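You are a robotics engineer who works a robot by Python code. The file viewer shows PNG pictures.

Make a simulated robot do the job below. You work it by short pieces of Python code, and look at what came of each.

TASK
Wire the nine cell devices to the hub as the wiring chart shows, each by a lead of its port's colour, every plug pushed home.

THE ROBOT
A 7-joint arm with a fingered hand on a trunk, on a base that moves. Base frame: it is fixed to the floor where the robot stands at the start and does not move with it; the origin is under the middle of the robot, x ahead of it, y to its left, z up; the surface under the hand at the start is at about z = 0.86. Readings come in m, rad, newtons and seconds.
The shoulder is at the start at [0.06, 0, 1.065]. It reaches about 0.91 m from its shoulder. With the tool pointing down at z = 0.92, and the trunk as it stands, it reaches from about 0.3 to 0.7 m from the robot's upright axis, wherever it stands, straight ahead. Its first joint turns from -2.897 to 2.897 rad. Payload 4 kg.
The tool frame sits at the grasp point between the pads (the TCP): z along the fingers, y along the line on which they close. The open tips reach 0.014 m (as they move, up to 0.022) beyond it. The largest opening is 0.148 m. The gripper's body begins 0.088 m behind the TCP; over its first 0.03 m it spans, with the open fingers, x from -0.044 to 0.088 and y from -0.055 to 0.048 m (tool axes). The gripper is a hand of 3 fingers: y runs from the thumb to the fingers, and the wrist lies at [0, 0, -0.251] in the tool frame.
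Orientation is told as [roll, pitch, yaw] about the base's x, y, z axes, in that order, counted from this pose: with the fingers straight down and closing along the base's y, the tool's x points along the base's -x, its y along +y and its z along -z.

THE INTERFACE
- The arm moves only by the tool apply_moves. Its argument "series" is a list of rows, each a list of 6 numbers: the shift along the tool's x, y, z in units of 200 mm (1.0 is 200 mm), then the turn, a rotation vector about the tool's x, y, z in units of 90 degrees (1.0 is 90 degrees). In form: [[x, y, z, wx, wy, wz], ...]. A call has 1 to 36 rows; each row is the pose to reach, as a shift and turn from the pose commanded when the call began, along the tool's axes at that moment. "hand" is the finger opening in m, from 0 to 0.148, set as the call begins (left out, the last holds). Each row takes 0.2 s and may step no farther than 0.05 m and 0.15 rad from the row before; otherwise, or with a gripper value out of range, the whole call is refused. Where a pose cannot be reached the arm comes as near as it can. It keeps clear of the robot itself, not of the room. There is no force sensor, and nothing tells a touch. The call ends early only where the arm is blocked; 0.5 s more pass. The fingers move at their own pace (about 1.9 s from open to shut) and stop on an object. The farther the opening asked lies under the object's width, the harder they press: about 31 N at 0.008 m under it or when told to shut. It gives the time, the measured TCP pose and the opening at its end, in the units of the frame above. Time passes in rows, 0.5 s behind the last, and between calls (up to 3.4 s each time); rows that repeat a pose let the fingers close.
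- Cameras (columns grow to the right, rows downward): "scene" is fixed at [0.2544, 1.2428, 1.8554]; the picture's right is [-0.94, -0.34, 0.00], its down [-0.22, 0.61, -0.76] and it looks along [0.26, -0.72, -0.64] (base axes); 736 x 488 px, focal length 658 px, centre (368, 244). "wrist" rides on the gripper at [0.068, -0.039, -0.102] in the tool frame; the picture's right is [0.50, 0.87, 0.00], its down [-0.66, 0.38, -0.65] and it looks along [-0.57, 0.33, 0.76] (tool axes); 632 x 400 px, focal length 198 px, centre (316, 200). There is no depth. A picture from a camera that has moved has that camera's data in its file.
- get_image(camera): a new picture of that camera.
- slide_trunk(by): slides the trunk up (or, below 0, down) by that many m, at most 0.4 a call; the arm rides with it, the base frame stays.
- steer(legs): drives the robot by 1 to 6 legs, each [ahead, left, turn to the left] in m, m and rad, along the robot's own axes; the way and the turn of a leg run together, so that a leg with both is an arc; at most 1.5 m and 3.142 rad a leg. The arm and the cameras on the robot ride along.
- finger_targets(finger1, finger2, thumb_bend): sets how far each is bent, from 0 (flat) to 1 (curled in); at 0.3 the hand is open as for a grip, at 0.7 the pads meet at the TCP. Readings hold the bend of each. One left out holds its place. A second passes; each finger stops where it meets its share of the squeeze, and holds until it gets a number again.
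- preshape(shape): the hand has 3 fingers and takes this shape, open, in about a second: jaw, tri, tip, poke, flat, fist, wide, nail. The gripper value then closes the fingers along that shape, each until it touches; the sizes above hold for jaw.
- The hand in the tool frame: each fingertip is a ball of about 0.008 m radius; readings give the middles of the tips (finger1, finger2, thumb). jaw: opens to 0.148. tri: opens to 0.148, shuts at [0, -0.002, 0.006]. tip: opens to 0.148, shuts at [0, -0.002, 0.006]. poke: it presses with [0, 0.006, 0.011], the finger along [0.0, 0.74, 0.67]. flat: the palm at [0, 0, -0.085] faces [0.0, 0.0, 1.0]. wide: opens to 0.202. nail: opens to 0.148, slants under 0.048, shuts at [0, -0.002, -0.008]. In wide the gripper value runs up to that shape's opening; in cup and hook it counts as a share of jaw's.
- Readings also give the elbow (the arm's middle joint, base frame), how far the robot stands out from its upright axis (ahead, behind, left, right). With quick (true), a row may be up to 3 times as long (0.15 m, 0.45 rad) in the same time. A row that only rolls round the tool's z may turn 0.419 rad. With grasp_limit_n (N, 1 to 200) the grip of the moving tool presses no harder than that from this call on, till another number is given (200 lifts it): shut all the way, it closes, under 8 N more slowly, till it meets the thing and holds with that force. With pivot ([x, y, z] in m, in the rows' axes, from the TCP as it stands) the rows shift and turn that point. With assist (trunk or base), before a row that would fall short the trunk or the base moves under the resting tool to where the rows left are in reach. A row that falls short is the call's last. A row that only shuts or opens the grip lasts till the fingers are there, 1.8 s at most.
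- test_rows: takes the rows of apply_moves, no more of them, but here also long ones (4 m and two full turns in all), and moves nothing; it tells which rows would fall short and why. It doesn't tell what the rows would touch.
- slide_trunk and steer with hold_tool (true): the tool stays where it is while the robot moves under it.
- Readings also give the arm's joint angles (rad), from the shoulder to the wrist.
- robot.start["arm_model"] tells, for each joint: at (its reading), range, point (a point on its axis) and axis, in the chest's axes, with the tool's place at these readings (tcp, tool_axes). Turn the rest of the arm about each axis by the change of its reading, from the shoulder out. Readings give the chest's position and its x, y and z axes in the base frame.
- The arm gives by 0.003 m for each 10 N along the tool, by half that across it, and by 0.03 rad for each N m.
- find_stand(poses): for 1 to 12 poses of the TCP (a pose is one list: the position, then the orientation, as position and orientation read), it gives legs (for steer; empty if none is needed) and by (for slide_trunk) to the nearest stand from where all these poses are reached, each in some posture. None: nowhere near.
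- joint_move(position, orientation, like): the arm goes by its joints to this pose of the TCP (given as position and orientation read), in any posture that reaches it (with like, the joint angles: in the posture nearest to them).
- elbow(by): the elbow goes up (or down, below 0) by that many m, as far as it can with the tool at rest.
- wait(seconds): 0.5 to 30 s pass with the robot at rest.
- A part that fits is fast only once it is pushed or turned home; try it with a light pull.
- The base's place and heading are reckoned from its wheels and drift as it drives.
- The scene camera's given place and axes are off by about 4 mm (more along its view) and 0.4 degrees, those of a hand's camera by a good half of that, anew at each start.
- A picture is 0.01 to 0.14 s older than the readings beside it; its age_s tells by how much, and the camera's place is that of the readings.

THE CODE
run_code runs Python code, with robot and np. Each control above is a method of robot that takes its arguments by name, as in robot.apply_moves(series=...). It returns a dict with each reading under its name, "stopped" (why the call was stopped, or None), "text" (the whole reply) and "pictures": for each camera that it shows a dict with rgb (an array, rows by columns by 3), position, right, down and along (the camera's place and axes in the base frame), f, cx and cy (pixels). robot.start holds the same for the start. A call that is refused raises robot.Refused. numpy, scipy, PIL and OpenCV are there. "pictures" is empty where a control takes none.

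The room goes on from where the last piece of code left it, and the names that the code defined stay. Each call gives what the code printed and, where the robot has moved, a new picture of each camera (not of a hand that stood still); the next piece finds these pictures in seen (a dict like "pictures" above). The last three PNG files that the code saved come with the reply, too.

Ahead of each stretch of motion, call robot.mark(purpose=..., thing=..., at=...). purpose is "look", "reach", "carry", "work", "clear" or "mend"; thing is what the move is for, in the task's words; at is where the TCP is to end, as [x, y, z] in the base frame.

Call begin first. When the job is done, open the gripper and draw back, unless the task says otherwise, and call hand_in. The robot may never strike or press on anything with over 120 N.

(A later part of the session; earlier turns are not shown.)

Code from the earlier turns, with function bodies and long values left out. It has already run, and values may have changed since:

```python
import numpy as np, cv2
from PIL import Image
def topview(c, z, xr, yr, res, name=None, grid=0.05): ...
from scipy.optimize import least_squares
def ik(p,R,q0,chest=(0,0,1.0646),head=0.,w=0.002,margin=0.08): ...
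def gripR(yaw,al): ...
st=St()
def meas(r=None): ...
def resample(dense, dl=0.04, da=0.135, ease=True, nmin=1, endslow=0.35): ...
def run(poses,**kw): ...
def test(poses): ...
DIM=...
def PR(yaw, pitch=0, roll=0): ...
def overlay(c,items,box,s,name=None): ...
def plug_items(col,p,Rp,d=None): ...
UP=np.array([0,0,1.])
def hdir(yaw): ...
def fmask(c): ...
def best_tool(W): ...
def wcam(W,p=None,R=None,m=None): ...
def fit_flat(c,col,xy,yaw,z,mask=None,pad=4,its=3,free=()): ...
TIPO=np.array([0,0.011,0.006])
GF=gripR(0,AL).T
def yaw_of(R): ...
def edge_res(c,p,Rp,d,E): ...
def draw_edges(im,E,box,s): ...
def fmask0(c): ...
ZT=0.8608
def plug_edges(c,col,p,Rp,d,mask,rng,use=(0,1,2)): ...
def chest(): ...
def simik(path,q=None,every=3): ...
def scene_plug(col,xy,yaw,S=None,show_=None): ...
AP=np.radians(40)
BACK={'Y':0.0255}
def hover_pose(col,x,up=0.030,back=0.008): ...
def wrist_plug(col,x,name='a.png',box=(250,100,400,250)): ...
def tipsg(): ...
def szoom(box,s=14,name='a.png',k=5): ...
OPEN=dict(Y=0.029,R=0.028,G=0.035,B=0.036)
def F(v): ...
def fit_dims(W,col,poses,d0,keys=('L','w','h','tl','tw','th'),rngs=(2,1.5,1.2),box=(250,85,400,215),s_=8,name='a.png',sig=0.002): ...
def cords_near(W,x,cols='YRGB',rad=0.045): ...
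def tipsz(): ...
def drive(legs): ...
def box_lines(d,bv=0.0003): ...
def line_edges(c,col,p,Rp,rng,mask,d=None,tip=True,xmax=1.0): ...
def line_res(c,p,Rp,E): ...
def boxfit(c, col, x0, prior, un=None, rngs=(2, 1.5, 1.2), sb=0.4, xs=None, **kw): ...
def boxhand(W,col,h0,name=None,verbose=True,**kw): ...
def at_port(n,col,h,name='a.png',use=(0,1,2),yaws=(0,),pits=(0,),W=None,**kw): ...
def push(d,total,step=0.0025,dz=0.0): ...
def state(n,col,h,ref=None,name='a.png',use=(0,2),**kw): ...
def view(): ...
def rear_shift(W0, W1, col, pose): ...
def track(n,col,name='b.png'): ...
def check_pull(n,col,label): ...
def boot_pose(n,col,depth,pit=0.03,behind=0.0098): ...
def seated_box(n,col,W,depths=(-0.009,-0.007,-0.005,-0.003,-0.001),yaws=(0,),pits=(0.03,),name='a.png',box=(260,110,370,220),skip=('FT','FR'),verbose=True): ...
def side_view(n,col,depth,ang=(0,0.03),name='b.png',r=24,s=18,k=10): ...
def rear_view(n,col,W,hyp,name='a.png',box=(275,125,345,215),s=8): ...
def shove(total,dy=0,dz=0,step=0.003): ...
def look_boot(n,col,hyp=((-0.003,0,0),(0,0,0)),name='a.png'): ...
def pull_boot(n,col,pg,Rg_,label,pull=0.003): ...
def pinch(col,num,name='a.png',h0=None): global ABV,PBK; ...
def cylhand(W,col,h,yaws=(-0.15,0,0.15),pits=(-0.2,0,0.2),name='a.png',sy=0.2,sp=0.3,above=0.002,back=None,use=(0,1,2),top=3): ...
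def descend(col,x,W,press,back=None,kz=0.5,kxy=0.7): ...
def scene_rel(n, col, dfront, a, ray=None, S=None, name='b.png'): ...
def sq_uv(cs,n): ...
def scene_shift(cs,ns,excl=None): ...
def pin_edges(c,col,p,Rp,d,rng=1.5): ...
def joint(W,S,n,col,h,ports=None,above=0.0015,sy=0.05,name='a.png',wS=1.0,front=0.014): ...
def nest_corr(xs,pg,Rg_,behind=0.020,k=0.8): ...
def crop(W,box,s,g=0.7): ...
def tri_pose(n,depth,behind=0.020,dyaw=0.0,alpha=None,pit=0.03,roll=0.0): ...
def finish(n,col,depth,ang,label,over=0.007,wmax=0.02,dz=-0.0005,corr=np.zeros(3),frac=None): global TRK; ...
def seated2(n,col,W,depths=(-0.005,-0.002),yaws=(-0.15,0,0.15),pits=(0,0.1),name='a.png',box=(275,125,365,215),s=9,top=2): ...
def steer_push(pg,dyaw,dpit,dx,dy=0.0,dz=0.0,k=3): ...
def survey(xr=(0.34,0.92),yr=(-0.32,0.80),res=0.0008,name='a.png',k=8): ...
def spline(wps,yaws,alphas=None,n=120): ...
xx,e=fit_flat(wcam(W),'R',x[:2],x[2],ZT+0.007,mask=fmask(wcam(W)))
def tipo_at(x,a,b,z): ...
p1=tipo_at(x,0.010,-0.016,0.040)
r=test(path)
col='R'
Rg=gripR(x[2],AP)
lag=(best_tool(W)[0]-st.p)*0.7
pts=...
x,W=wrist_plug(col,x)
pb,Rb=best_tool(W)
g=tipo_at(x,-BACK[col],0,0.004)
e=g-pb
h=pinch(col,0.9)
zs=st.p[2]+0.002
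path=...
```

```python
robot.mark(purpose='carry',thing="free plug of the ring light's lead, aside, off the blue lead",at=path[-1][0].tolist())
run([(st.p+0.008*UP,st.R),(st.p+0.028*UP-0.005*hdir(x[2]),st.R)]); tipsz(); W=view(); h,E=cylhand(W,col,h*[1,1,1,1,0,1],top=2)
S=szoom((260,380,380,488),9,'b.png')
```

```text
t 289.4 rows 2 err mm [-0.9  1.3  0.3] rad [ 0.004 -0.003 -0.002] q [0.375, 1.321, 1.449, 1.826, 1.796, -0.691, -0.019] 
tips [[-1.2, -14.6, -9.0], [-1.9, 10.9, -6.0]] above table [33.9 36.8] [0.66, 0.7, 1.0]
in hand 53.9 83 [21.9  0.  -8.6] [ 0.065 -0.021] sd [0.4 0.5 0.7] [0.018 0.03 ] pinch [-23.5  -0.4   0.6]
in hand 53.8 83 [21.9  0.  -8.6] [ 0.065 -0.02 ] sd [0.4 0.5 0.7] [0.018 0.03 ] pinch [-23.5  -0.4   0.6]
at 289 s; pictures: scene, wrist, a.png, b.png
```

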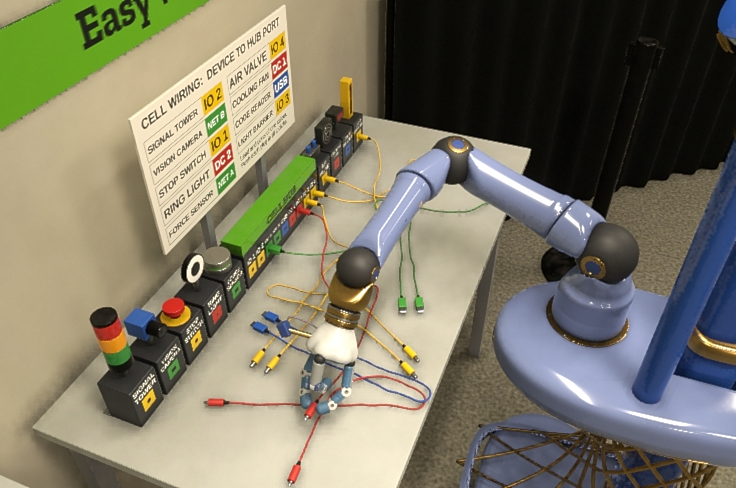

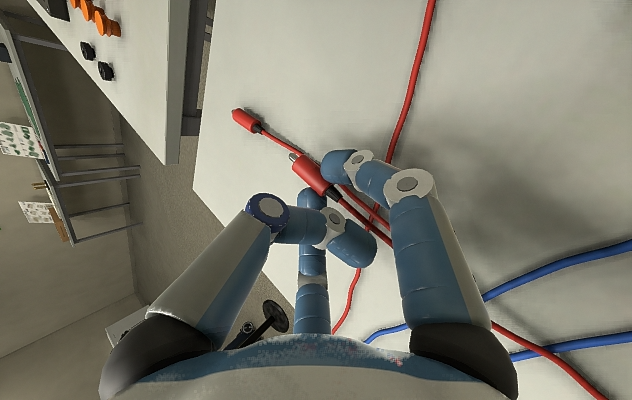

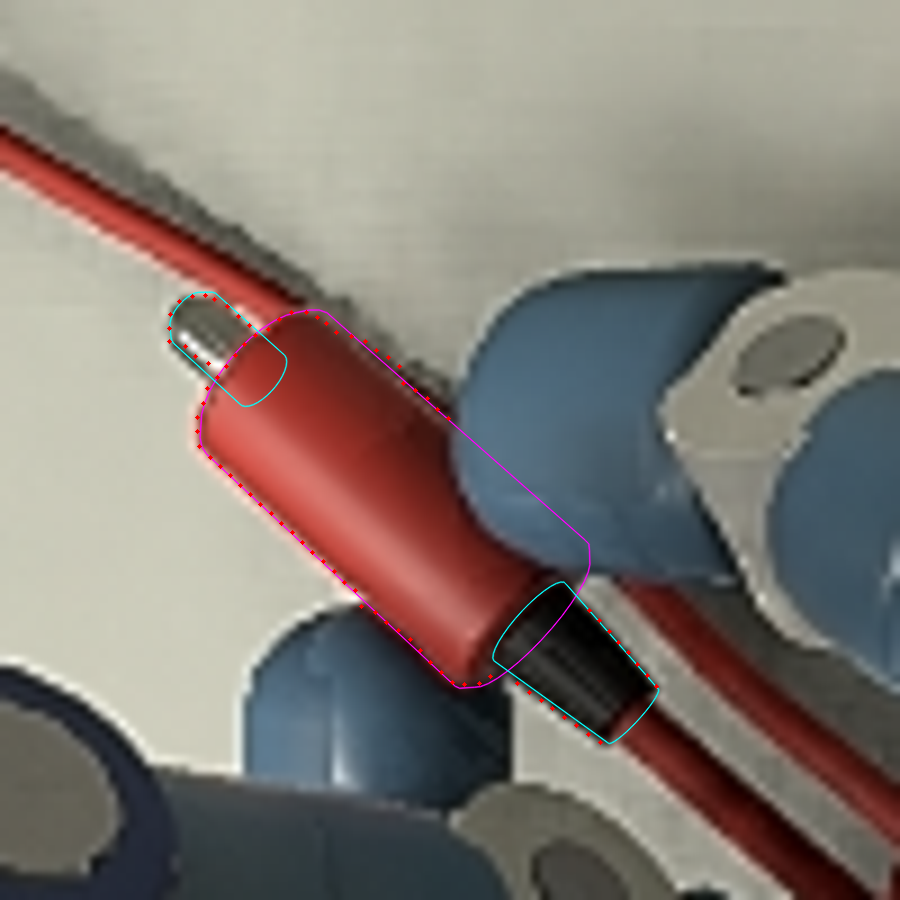

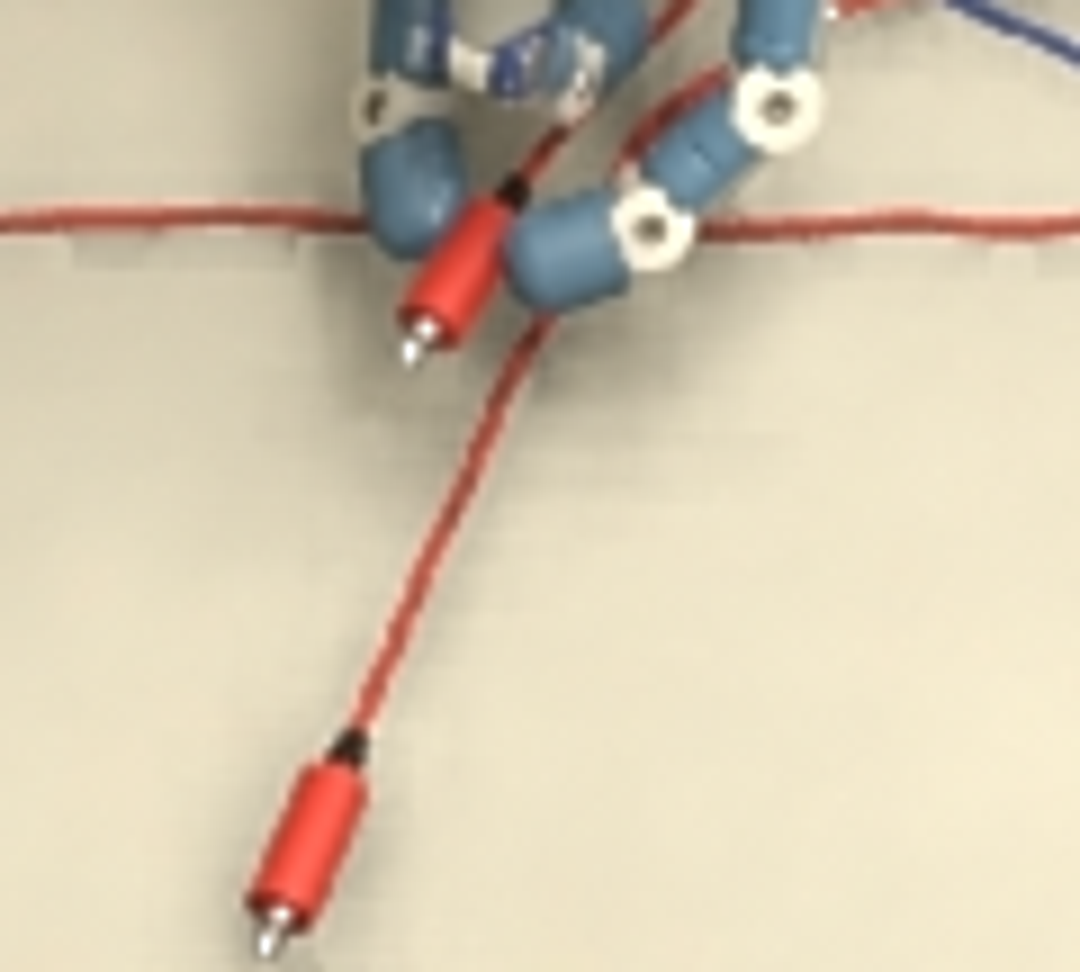

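```python
zs=ZT+0.0168
path=resample(spline([[0.562,0.565,0.965],[0.505,0.44,1.025],[0.468,0.30,0.985],[0.461,0.228,0.91],[0.460,0.213,zs+0.006],[0.460,0.211,zs]],[1.65,2.55,3.55,4.0,4.08,4.08]),endslow=0.25)
r=test(path)
if 'every row is in reach' in r['text']:
    run(path); tipsz(); W=view(); h,E=cylhand(W,col,h,top=1)
    pb,Rb=best_tool(W); G=Rb@GF; print('plug front',(pb+G@h[:3]-[0,0,ZT]).round(4),'rear',(pb+G@(h[:3]-0.028*PR(*h[3:])[:,0])-[0,0,ZT]).round(4))
    S=survey((0.36,0.88),(0.05,0.82),0.0006,'b.png')
```

```text
every row is in reach
fingertips at the last pose, as now bent (base frame): [[0.45, 0.221, 0.869], [0.471, 0.207, 0.872], [0.488, 0.249, 0.889]]
t 294.4 rows 23 err mm [ 3.1 -1.   0.6] rad [ 0.006 -0.002 -0.005] q [0.674, 1.129, 1.262, 1.998, 2.042, -1.803, -2.916] 
tips [[-1.2, -14.6, -9.0], [-2.9, 9.8, -5.6]] above table [ 8.4 11.7] [0.66, 0.69, 1.0]
in hand 48.4 74 [ 22.    2.3 -11.8] [ 0.172 -0.116] sd [0.4 0.5 0.8] [0.019 0.032] pinch [-24.9  -0.5   1.7]
plug front [0.4512 0.1906 0.006 ] rear [0.4637 0.2155 0.0084]
at 294 s; pictures: scene, wrist, a.png, b.png
```

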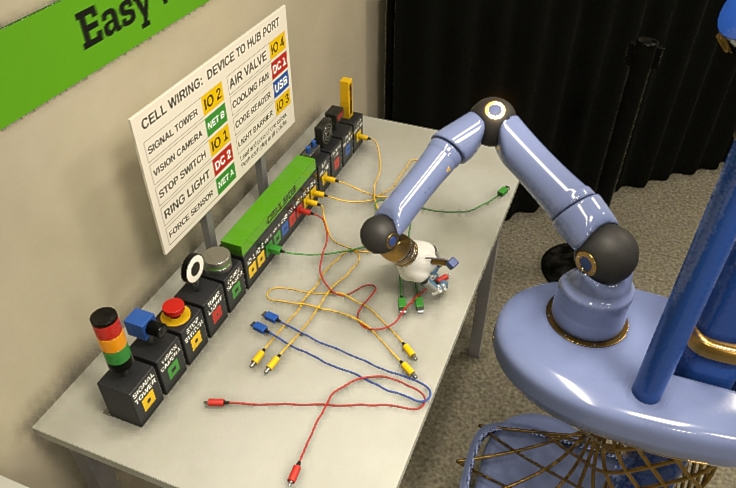

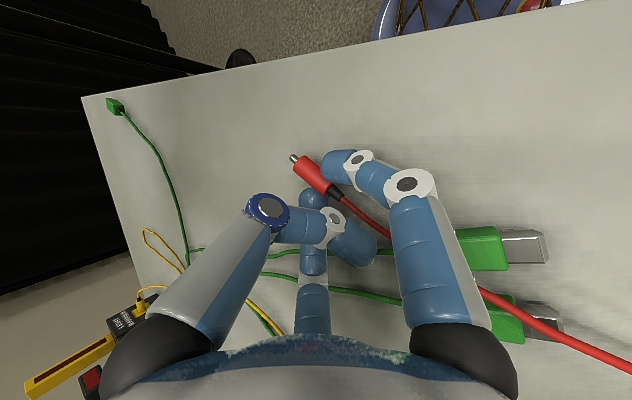

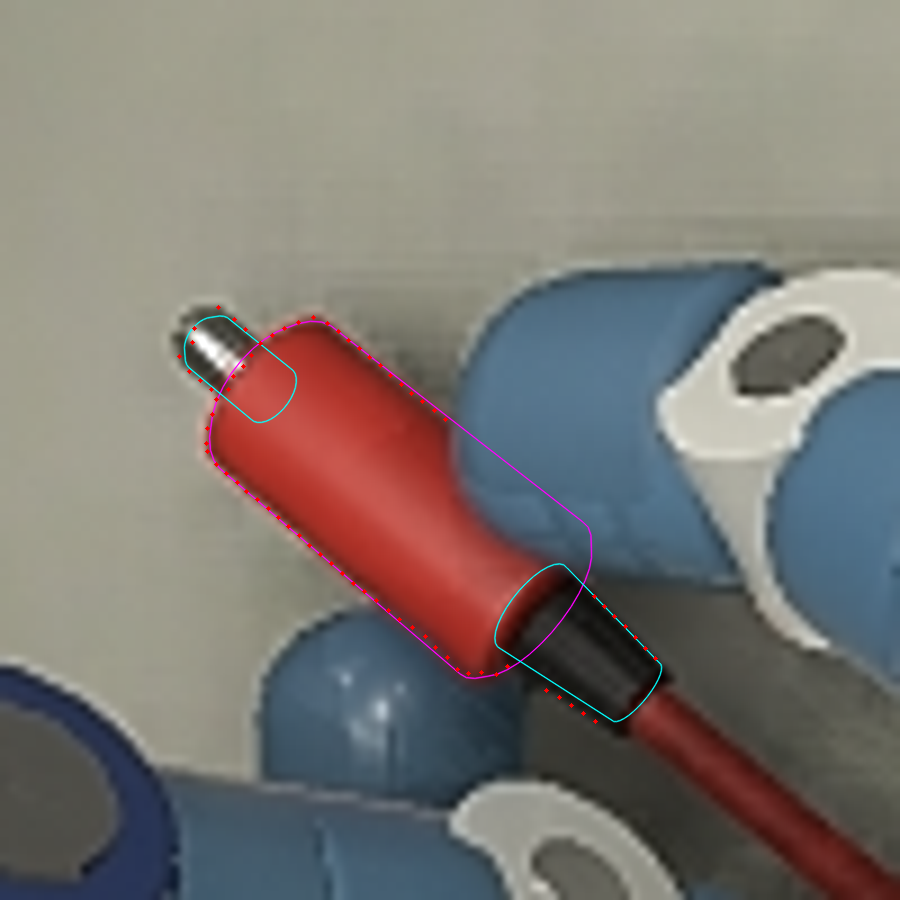

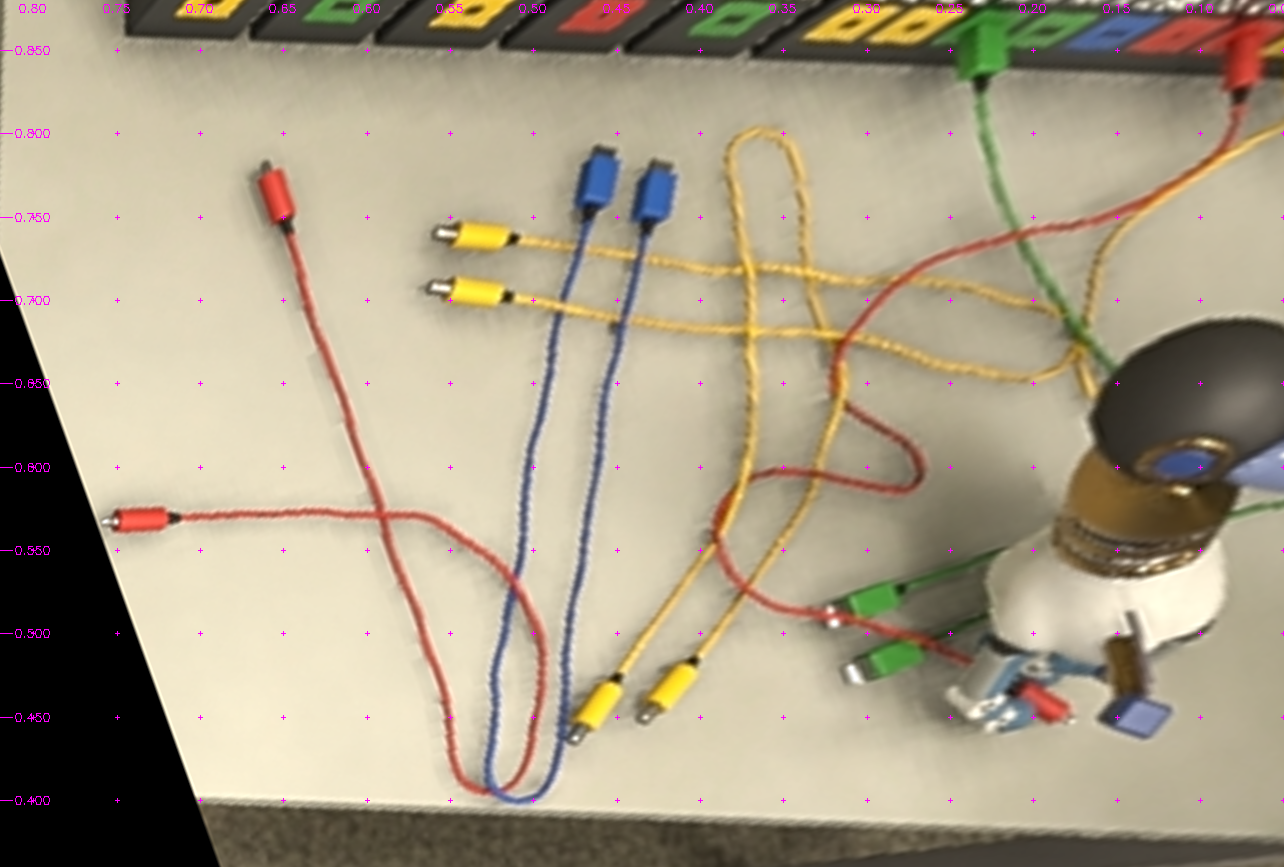

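```python
robot.mark(purpose='clear',thing="free plug of the ring light's lead",at=(st.p+0.03*UP).tolist())
st.last=robot.finger_targets(finger1=0.622,finger2=0.622); tipsz()
W=view(); xx,e=fit_flat(wcam(W),'R',[0.451,0.19],4.2,ZT+0.007,mask=fmask(wcam(W))); print('R2b',xx[:3],e)
xB2=scene_plug('B',(0.777,0.425),0.15,S=S,show_='a.png'); xB1=scene_plug('B',(0.785,0.459),0.15,S=S)
col='B'; x=xB2+[0.001,0.002,0]; p1,R1=hover_pose(col,x,up=0.032,back=0.016)
path=resample(spline([st.p+[0,0,0.025],[0.50,0.245,0.96],[0.62,0.35,0.975],p1+[-0.02,-0.01,0.015],p1],[4.05,3.2,1.6,0.3,x[2]]),da=0.145,endslow=0.4)
print(len(path)); test(path); simik(path,every=4)
```

```text
tips [[-1.7, -15.7, -10.2], [-8.0, 21.2, -9.6]] above table [8.2 8.5] [0.65, 0.62, 1.0]
R2b [0.45822324 0.19944486 4.36341516] 0.07854653992186394
scene plug [ 0.7736  0.4266 -0.1726] 0.256
scene plug [ 0.7823  0.4602 -0.196 ] 0.263
32
every row is in reach
fingertips at the last pose, as now bent (base frame): [[0.73, 0.412, 0.904], [0.738, 0.457, 0.904], [0.696, 0.443, 0.925]]
0 [ 0.69  1.09  1.3   2.    2.09 -1.83 -2.91] 0.0
4 [ 0.7   1.06  1.28  1.7   2.38 -1.88 -2.67] 0.0
8 [ 0.72  1.05  1.23  1.49  2.64 -1.82 -2.34] 0.0
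12 [ 0.81  1.06  1.28  1.47  2.78 -1.59 -1.91] 0.0
16 [ 0.92  1.07  1.36  1.63  2.78 -1.19 -1.44] 0.0
20 [ 0.91  0.91  1.27  1.83  2.78 -0.65 -0.95] 0.0
24 [ 0.5   0.6   0.82  1.95  2.78 -0.15 -0.26] 0.0
28 [-0.63  0.58 -0.31  1.86  2.78 -0.05  0.65] 0.0
31 [-0.88  0.72 -0.55  1.73  2.78 -0.23  1.04] 0.0
at 296 s; pictures: scene, wrist, a.png
```

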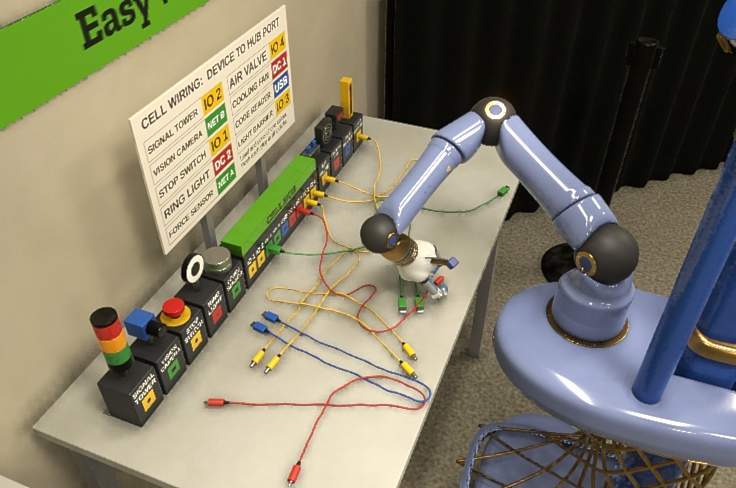

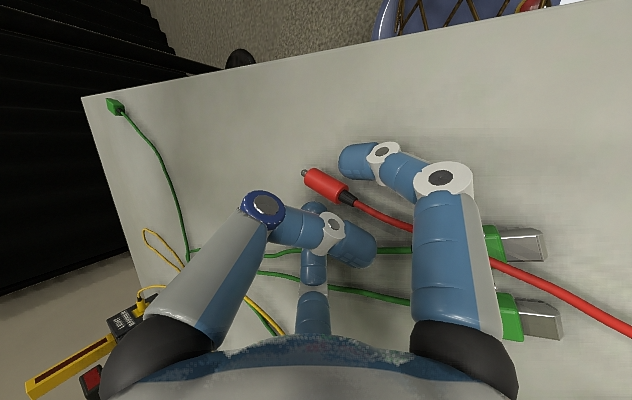

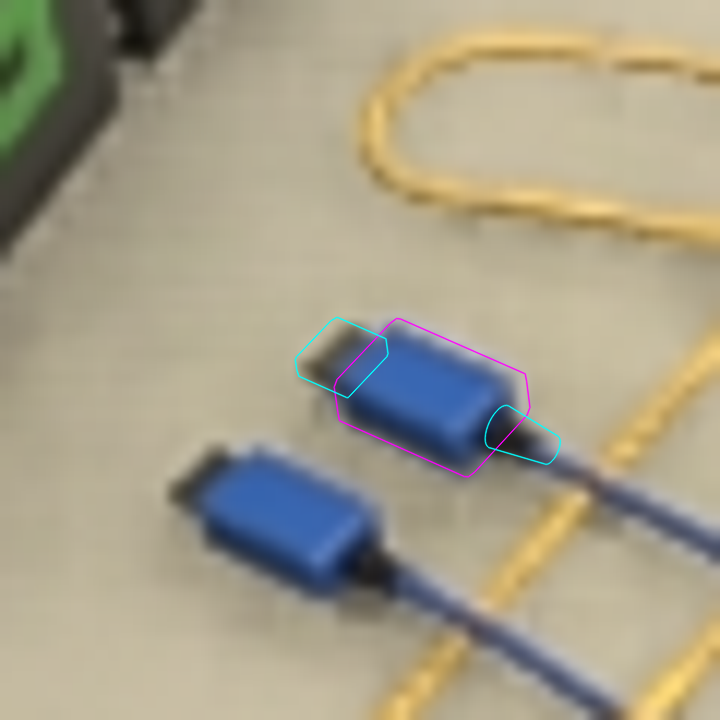

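```python
print([(j['range']) for j in robot.start['arm_model']['joints']] if 'joints' in robot.start['arm_model'] else robot.start['arm_model'])
pj=p1+[-0.03,0,0.06]; ch,hd=chest()
qg,e=ik(pj,R1,np.array([0.2,0.6,0.0,1.8,0.0,0.0,3.0]),ch,hd); print(qg.round(2),e)
qg2,e=ik(pj,R1,np.array([0.3,0.6,0.0,1.8,-1.0,0.3,-2.2]),ch,hd); print(qg2.round(2),e)
qg3,e=ik(pj,R1,np.array([0.3,0.6,0.0,1.8,1.0,-0.3,2.2]),ch,hd); print(qg3.round(2),e)
```

```text
{'at': [0.19583, -0.01501, -0.06877, 1.35228, -0.00122, 1.80432, -1.83574], 'range': [[-2.86234, 2.86234], [-1.46608, 2.05949], [-2.56563, 2.56563], [0.03491, 2.56563], [-2.86234, 2.86234], [-2.00713, 2.00713], [-3.00197, 3.00197]], 'point': [[0.06, 0.0, -0.1617], [0.06, -0.0001, 0.0002], [0.0585, 0.0002, 0.1012], [0.0902, -0.0086, 0.3373], [0.1793, -0.0328, 0.3968], [0.3857, -0.0888, 0.4477], [0.3857, -0.0888, 0.3777]], 'axis': [[0.0, 0.0001, -1.0], [0.1945, 0.9809, 0.0001], [-0.0148, 0.0029, 0.9999], [0.2614, 0.9652, 0.0011], [0.939, -0.2545, 0.2314], [0.2616, 0.9652, 0.0], [0.0001, -0.0001, -1.0]], 'slides': [False, False, False, False, False, False, False], 'tcp': [0.3858, -0.0888, 0.197], 'tool_axes': [[-1.0, -0.0002, -0.0001], [-0.0002, 1.0, -0.0001], [0.0001, -0.0001, -1.0]]}
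[-1.39  1.04 -1.41  1.8   1.22  0.62  2.92] 0.0002499298177186651
[-0.36  0.48  0.18  1.8  -1.11  0.55 -1.59] 3.6218298960371403e-05
[-0.05  0.54  0.58  1.8   1.82 -0.71  1.65] 4.974410298708261e-05
at 296 s; pictures: none, as the robot has not moved
```

```python
a15=np.radians(14)
path=resample(spline([st.p+[0,0,0.025],[0.50,0.245,0.955],[0.61,0.34,0.975],p1+[-0.035,-0.015,0.03],p1],[4.05,3.2,1.6,0.15,x[2]],[None,np.radians(25),a15,np.radians(22),AP]),da=0.145,endslow=0.4)
print(len(path)); test(path); simik(path,every=3)
```

```text
33
every row is in reach
fingertips at the last pose, as now bent (base frame): [[0.73, 0.412, 0.904], [0.738, 0.457, 0.904], [0.696, 0.443, 0.925]]
0 [ 0.69  1.09  1.3   2.    2.09 -1.83 -2.92] 0.0
3 [ 0.8   1.03  1.38  1.87  2.27 -1.77 -2.74] 0.0
6 [ 0.86  0.98  1.4   1.79  2.4  -1.66 -2.48] 0.0
9 [ 0.88  0.93  1.37  1.73  2.52 -1.53 -2.18] 0.0
12 [ 0.87  0.86  1.32  1.72  2.61 -1.37 -1.84] 0.0
15 [ 0.82  0.77  1.25  1.72  2.67 -1.19 -1.47] 0.0
18 [ 0.69  0.69  1.12  1.71  2.71 -1.05 -1.06] 0.0
21 [ 0.57  0.63  0.99  1.71  2.75 -0.88 -0.64] 0.0
24 [ 0.38  0.58  0.8   1.72  2.73 -0.73 -0.17] 0.0
27 [ 0.09  0.57  0.54  1.68  2.64 -0.64  0.4 ] 0.0
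30 [-0.35  0.59  0.11  1.71  2.33 -0.45  1.16] 0.0
32 [-0.6   0.65 -0.17  1.73  2.12 -0.36  1.56] 0.0
at 296 s; pictures: scene, wrist
```

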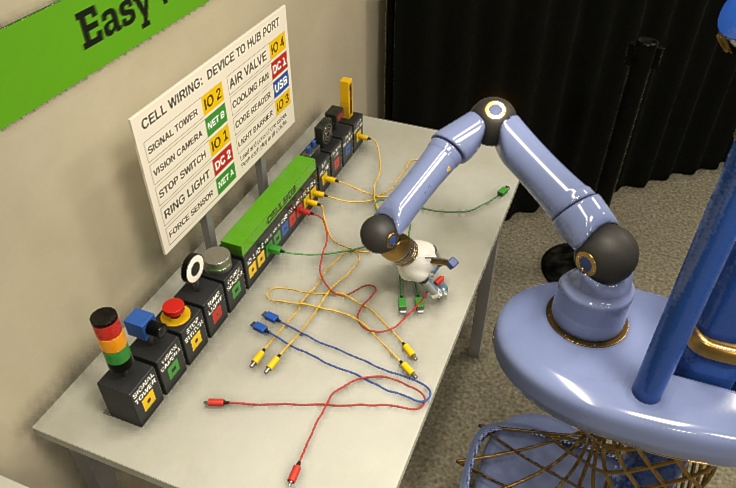

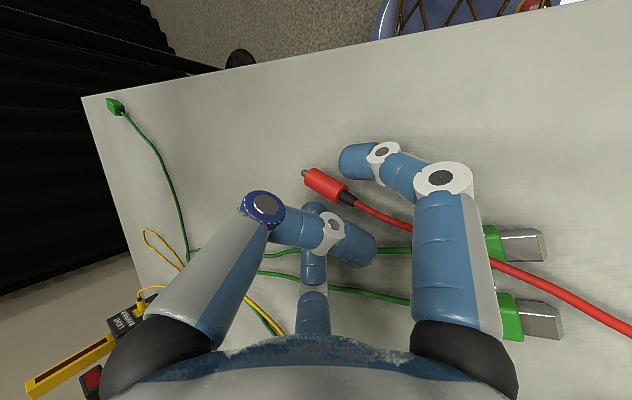

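```python
robot.mark(purpose='reach',thing='plug of the blue lead for USB',at=p1.tolist())
run(path); W=view(); r=robot.wait(seconds=0.5) if False else None; tipsz()
Image.fromarray(crop(W,(240,90,420,250),7)).save('a.png')
topview(wcam(W),ZT+0.005,(0.66,0.83),(0.35,0.53),0.0002,'b.png',grid=0.02)
```

```text
t 303.3 rows 33 err mm [0.5 0.8 0.8] rad [ 0.008 -0.002 -0.   ] q [-0.295, 0.66, 0.234, 1.723, 1.817, -0.527, 1.724] 
tips [[-4.7, -20.1, -11.8], [-6.1, 20.0, -11.7]] above table [40.4 40.7] [0.62, 0.62, 0.99]
at 303 s; pictures: scene, wrist, a.png, b.png
```

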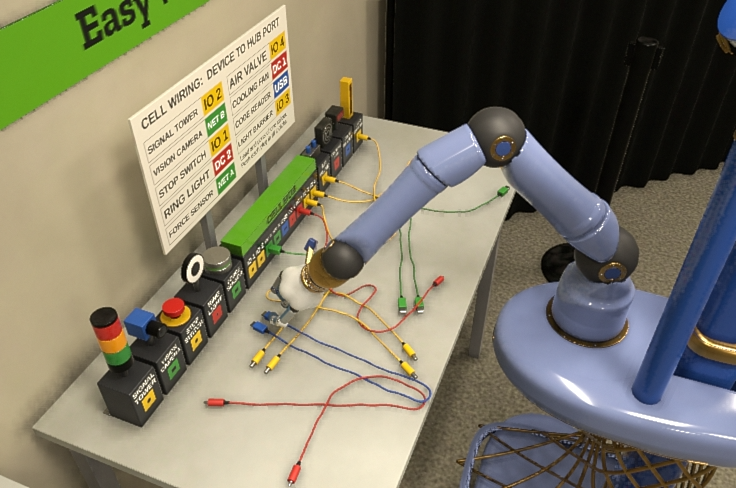

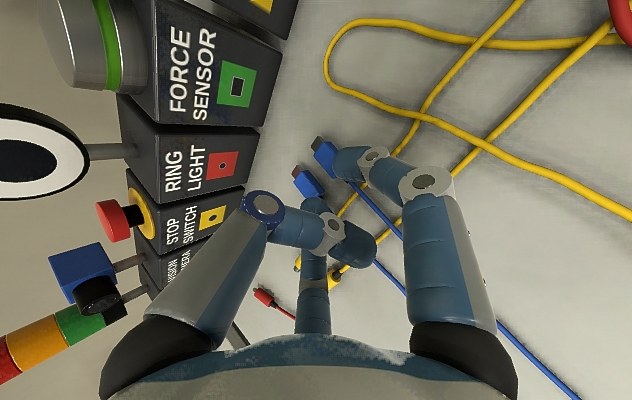

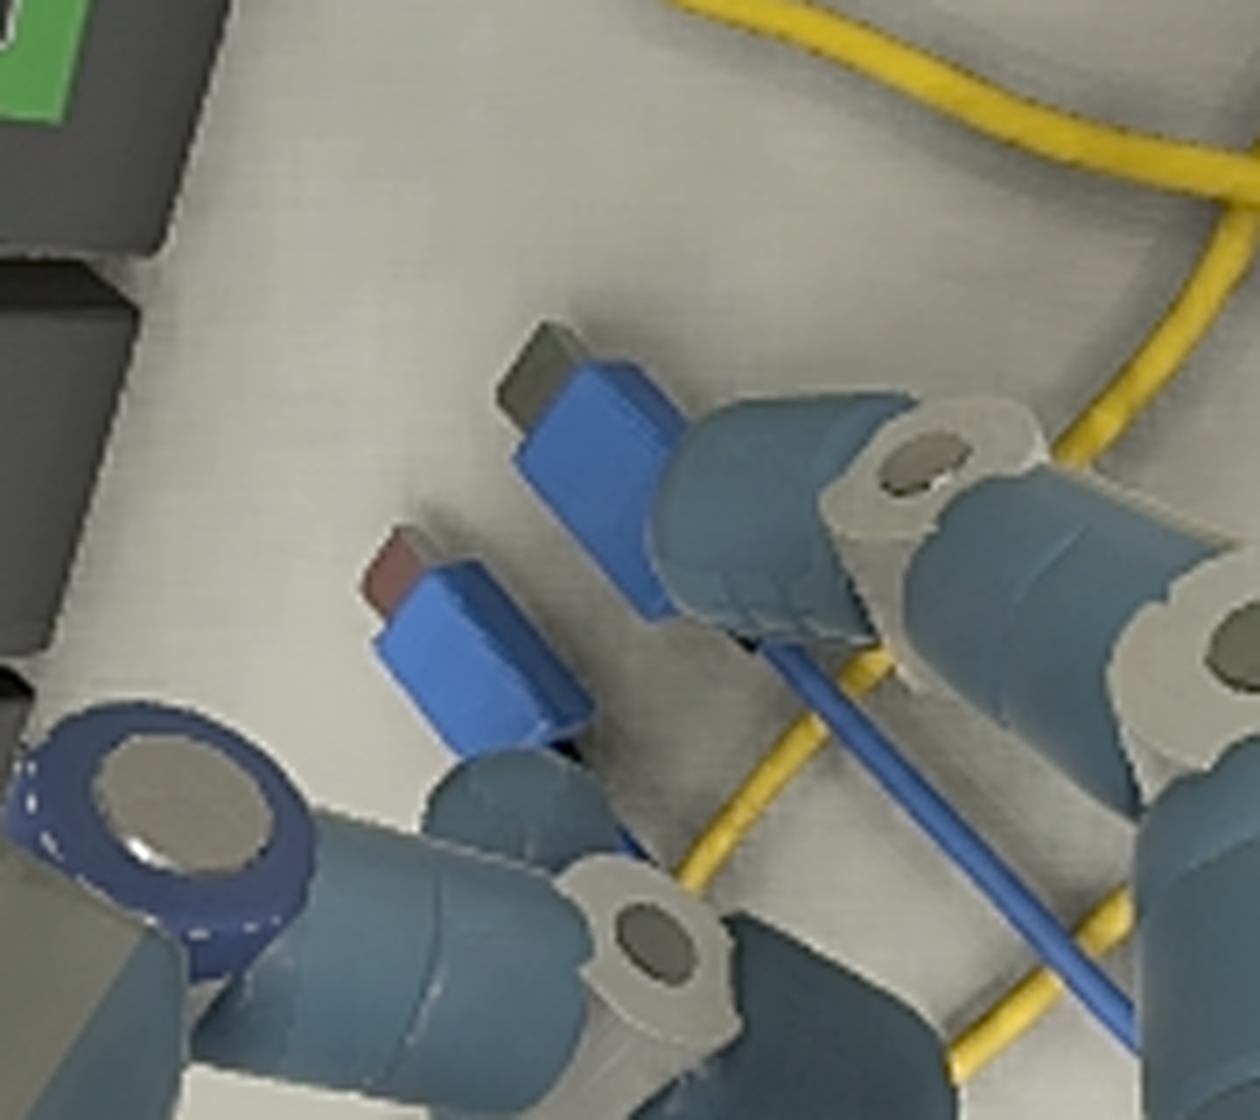

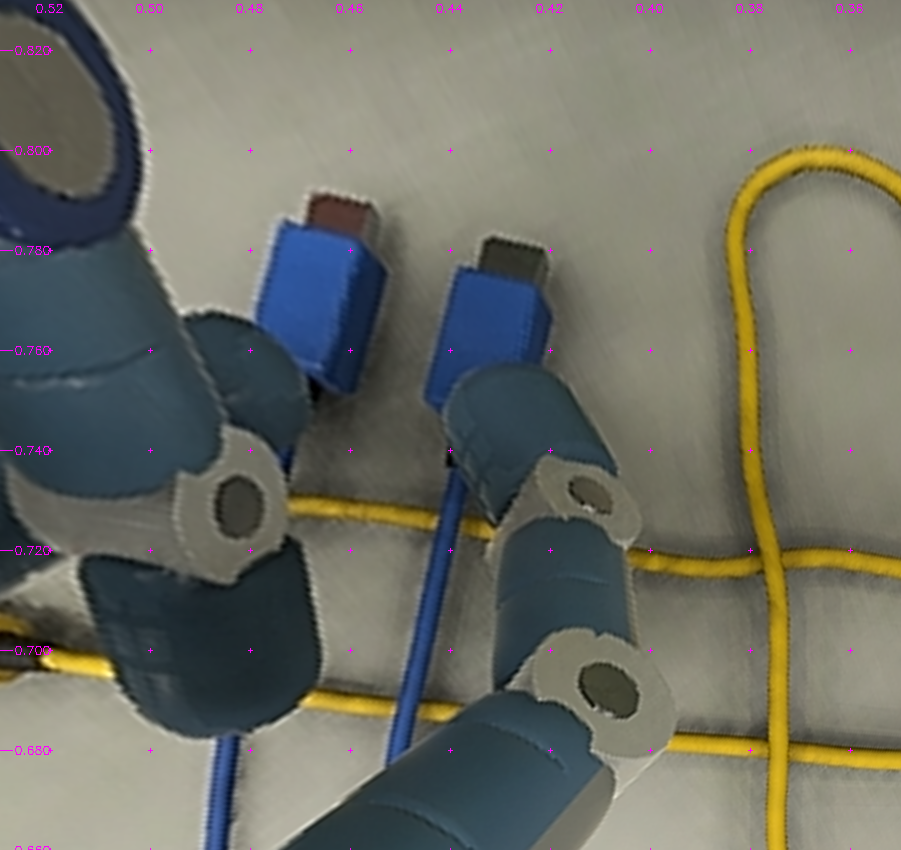

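```python
d0=dict(kind='box',L=0.027,w=0.017,h=0.012,tl=0.009,tw=0.012,th=0.005,bl=0.0102,b0=0.0076,b1=0.0052)
DIM['B']=d0
v=fit_dims(W,'B',[[0.7745,0.4285,-0.19],[0.783,0.463,-0.2]],d0,rngs=(3,2,1.5,1.2),box=(270,115,380,225),s_=9,sig=0.004)
```

```text
[ 0.7718  0.4283 -0.2565  0.7806  0.4624 -0.2689] {'L': np.float64(27.11), 'w': np.float64(16.69), 'h': np.float64(11.21), 'tl': np.float64(8.85), 'tw': np.float64(12.19), 'th': np.float64(4.21)} [0.17 0.22 0.32 0.13 0.26 0.46] [63, 62] [np.float64(0.14), np.float64(0.14)]
at 303 s; pictures: a.png
```

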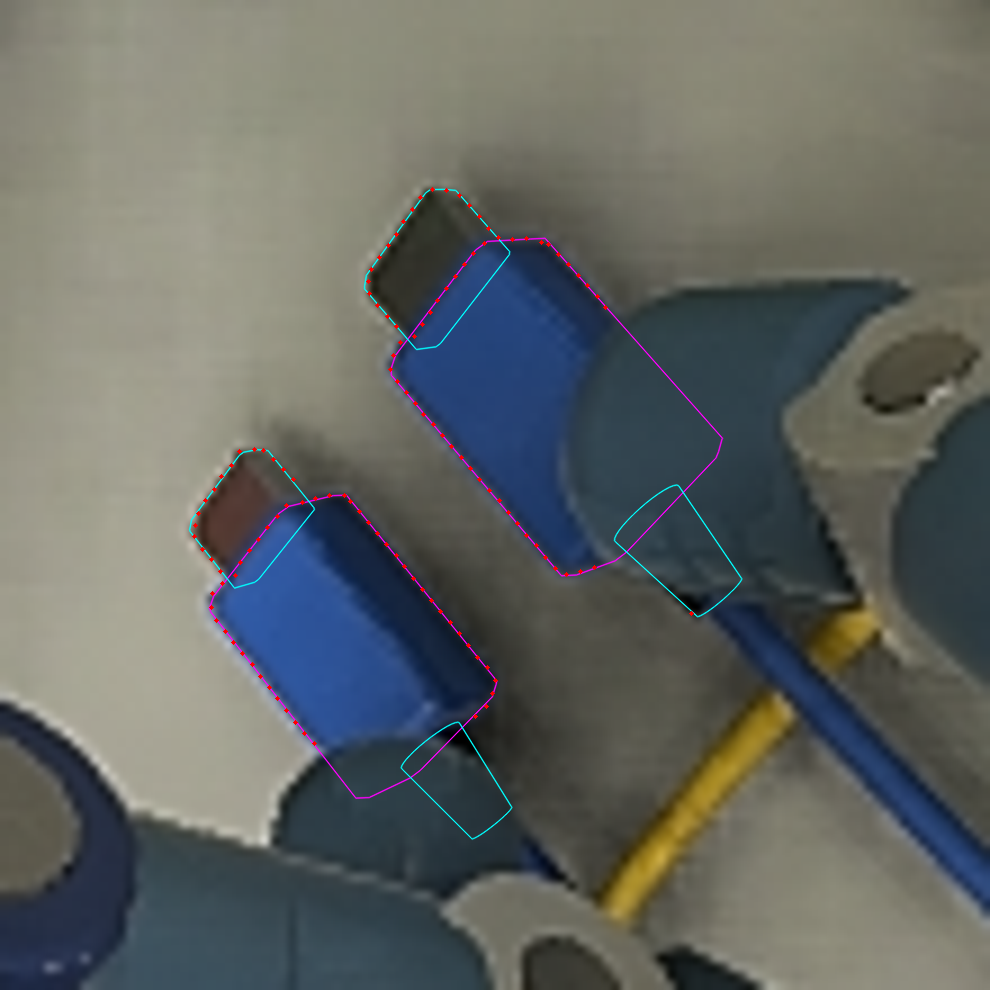

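```python
DIM['B'].update(L=0.0271,w=0.0167,h=0.0114,tl=0.0089,tw=0.0122,th=0.0044); BACK['B']=0.0225; OPEN['B']=0.029; OPEN['G']=0.029
x=v[:3].copy(); xB1=v[3:6].copy(); Rg=gripR(x[2],AP); lag=(best_tool(W)[0]-st.p)*0.7
pts=[(-0.025,-0.002,0.028),(-0.0195,-0.0025,0.018),(-0.0185,-0.003,0.0142),(-0.0185,-0.008,0.0137),(-0.0185,-0.0135,0.0137),(-0.021,-0.010,0.0137)]
run([(tipo_at(x,*q)-lag,Rg) for q in pts]); tipsz()
W=view(); x=x+np.r_[-0.009*hdir(x[2]+np.pi/2)[:2],0]
def box_flat(W,col,x,name='a.png',yaws=(0,),lats=(0,),box=(265,115,385,225),s=8):
    c=wcam(W); m=fmask0(c); d=DIM[col]; un=lambda x:(np.r_[x[:2],ZT+d['h']/2],PR(x[2]),d); out=[]
    for yw in yaws:
      for la in lats:
        xe=x+np.r_[la*hdir(x[2]+np.pi/2)[:2],yw]
        try:
          for rng in(4,3,2,1.3):
            E=plug_edges(c,col,*un(xe),m,rng); xe=least_squares(lambda x:edge_res(c,*un(x),E)/0.3,xe,x_scale=[1e-3,1e-3,.03],loss='soft_l1').x
          r_=edge_res(c,*un(xe),E); out.append((np.exp(-(r_/0.4)**2).sum(),xe,E,r_.std()))
        except Exception as e: pass
    sc,xe,E,rms=max(out,key=lambda b:b[0]); print('flat',xe.round(4),'score %.1f n %d rms %.2f'%(sc,len(E),rms))
    if name: Image.fromarray(draw_edges(overlay(c,plug_items(col,*un(xe)),box,s),E,box,s)).save(name)
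    return xe
xB1=box_flat(W,'B',xB1,None,(-0.1,0,0.1)); x=box_flat(W,'B',x,'a.png',(-0.2,0,0.2),(-0.003,0,0.003))
print('twin in plug frame',((np.r_[xB1[:2]-x[:2],0]-0.025*hdir(xB1[2]))@PR(x[2])*1e3).round(1))
```

```text
t 304.8 rows 6 err mm [ 2.2  0.7 -0.3] rad [ 0.003 -0.005  0.002] q [-0.319, 0.744, 0.195, 1.662, 1.792, -0.559, 1.812] 
tips [[-4.7, -20.1, -11.8], [-6.1, 20.0, -11.7]] above table [12.6 12.8] [0.62, 0.62, 1.0]
flat [ 0.7815  0.4624 -0.2897] score 17.8 n 22 rms 0.22
flat [ 0.7702  0.42   -0.3383] score 67.2 n 88 rms 0.26
twin in plug frame [-28.4  42.6   0. ]
at 305 s; pictures: scene, wrist, a.png
```

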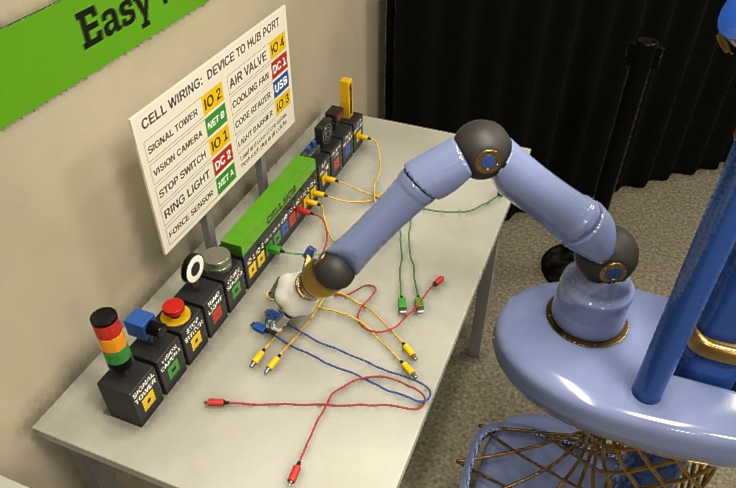

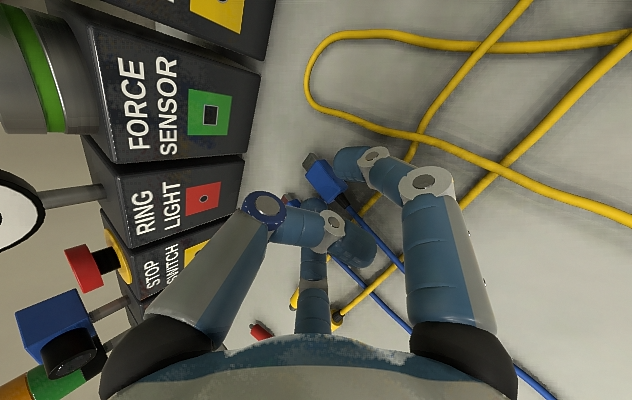

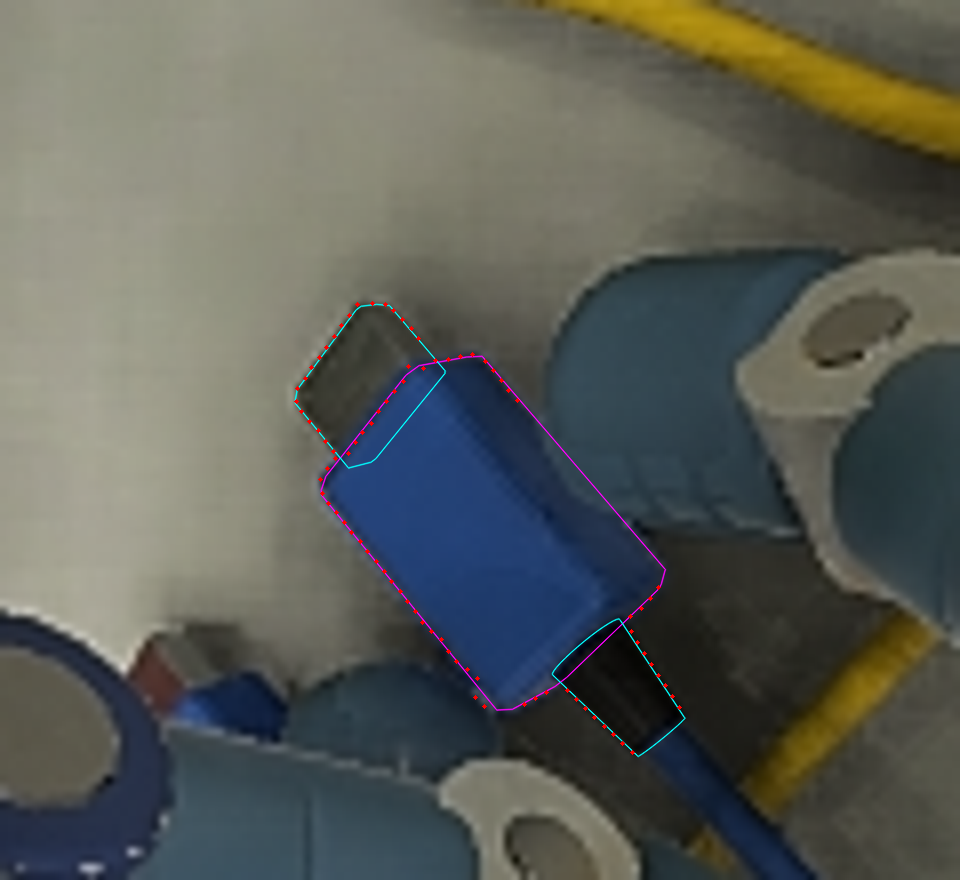

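```python
zz=descend(col,x,W,0.0038,kxy=0.7,kz=0.7)
t=tipsg(); 
if zz<0.0195 and abs(t[0,2]-t[1,2])<0.002:
    h=pinch(col,0.9); print(h,'hand z',(meas()[0][2]-ZT)*1e3)
```

```text
t 306.1 rows 4 err mm [1.7 1.5 4.8] rad [ 0.003 -0.004  0.001] q [-0.351, 0.778, 0.194, 1.618, 1.831, -0.63, 1.857] 
tips [[-4.3, -19.1, -11.0], [-3.7, 19.0, -11.4]] above table [9.1 8.9] [0.63, 0.63, 0.99]
cmd z 15.5 hand z 19.7 side 1.1
at 306 s; pictures: scene, wrist
```

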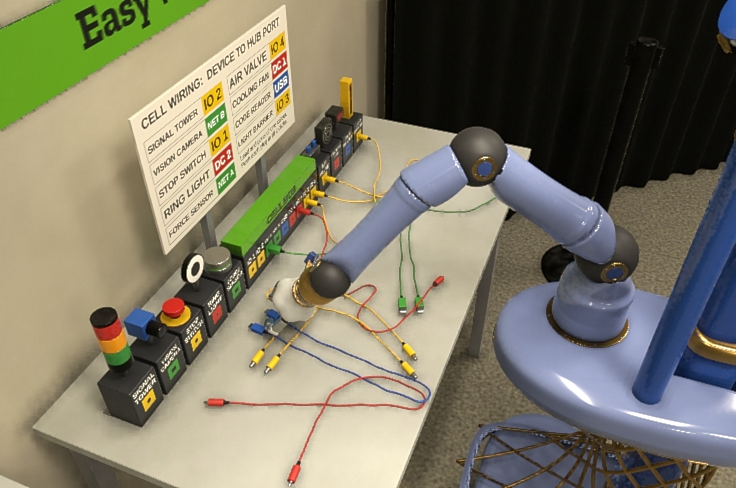

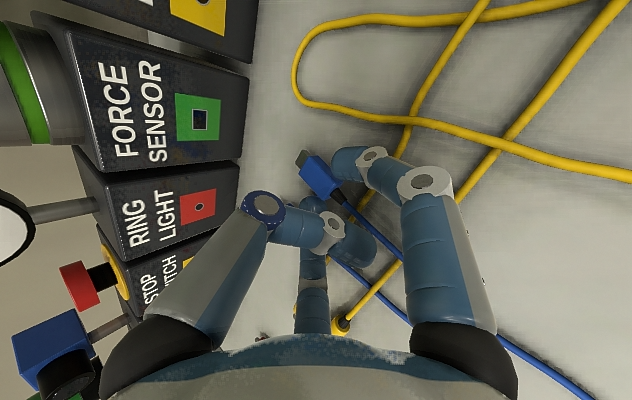

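```python
run([(st.p-0.0012*UP-0.0008*hdir(x[2]+np.pi/2),st.R)])
h=pinch(col,0.9); print(h,'hand z',(meas()[0][2]-ZT)*1e3)
```

```text
t 306.8 rows 1 err mm [2.8 1.4 5.9] rad [ 0.004 -0.008  0.001] q [-0.351, 0.777, 0.192, 1.621, 1.826, -0.628, 1.862] 
tips [[-1.2, -14.2, -8.3], [-1.5, 14.9, -8.4]] above table [7.6 7.8] [0.66, 0.66, 1.0]
vs cmd: cam [1.1 1.  1.4] [ 0.0035 -0.0058  0.0017] read [2.  2.  1.8] [ 0.0053 -0.006   0.0024] fk [1.7 1.3 2. ] [ 0.0037 -0.0043 -0.0005]
in hand mm [ 20.83   0.47 -10.76] ypr [ 0.001 -0.054  0.001] sd [0.35 0.41 0.66] [0.012 0.02  0.033] n 88 rms 0.28
pinch behind front 22.2 tips above axis 1.2
in hand [ 20.72   0.29 -10.56] [-0.016 -0.036 -0.02 ] sd [0.36 0.46 0.76] [0.011 0.017 0.019] n 134 rms 0.26 pinch [-22.1  -0.3   1.4] bias [ 0.3 -0.   0.3 -0.2  0.  -0.   0.1 -0.   0.   0.  -0.6 -0.2  0.1]
[ 0.02072031  0.00029264 -0.0105552  -0.01591487 -0.03628862 -0.01969521] hand z 16.1
at 308 s; pictures: scene, wrist, a.png
```

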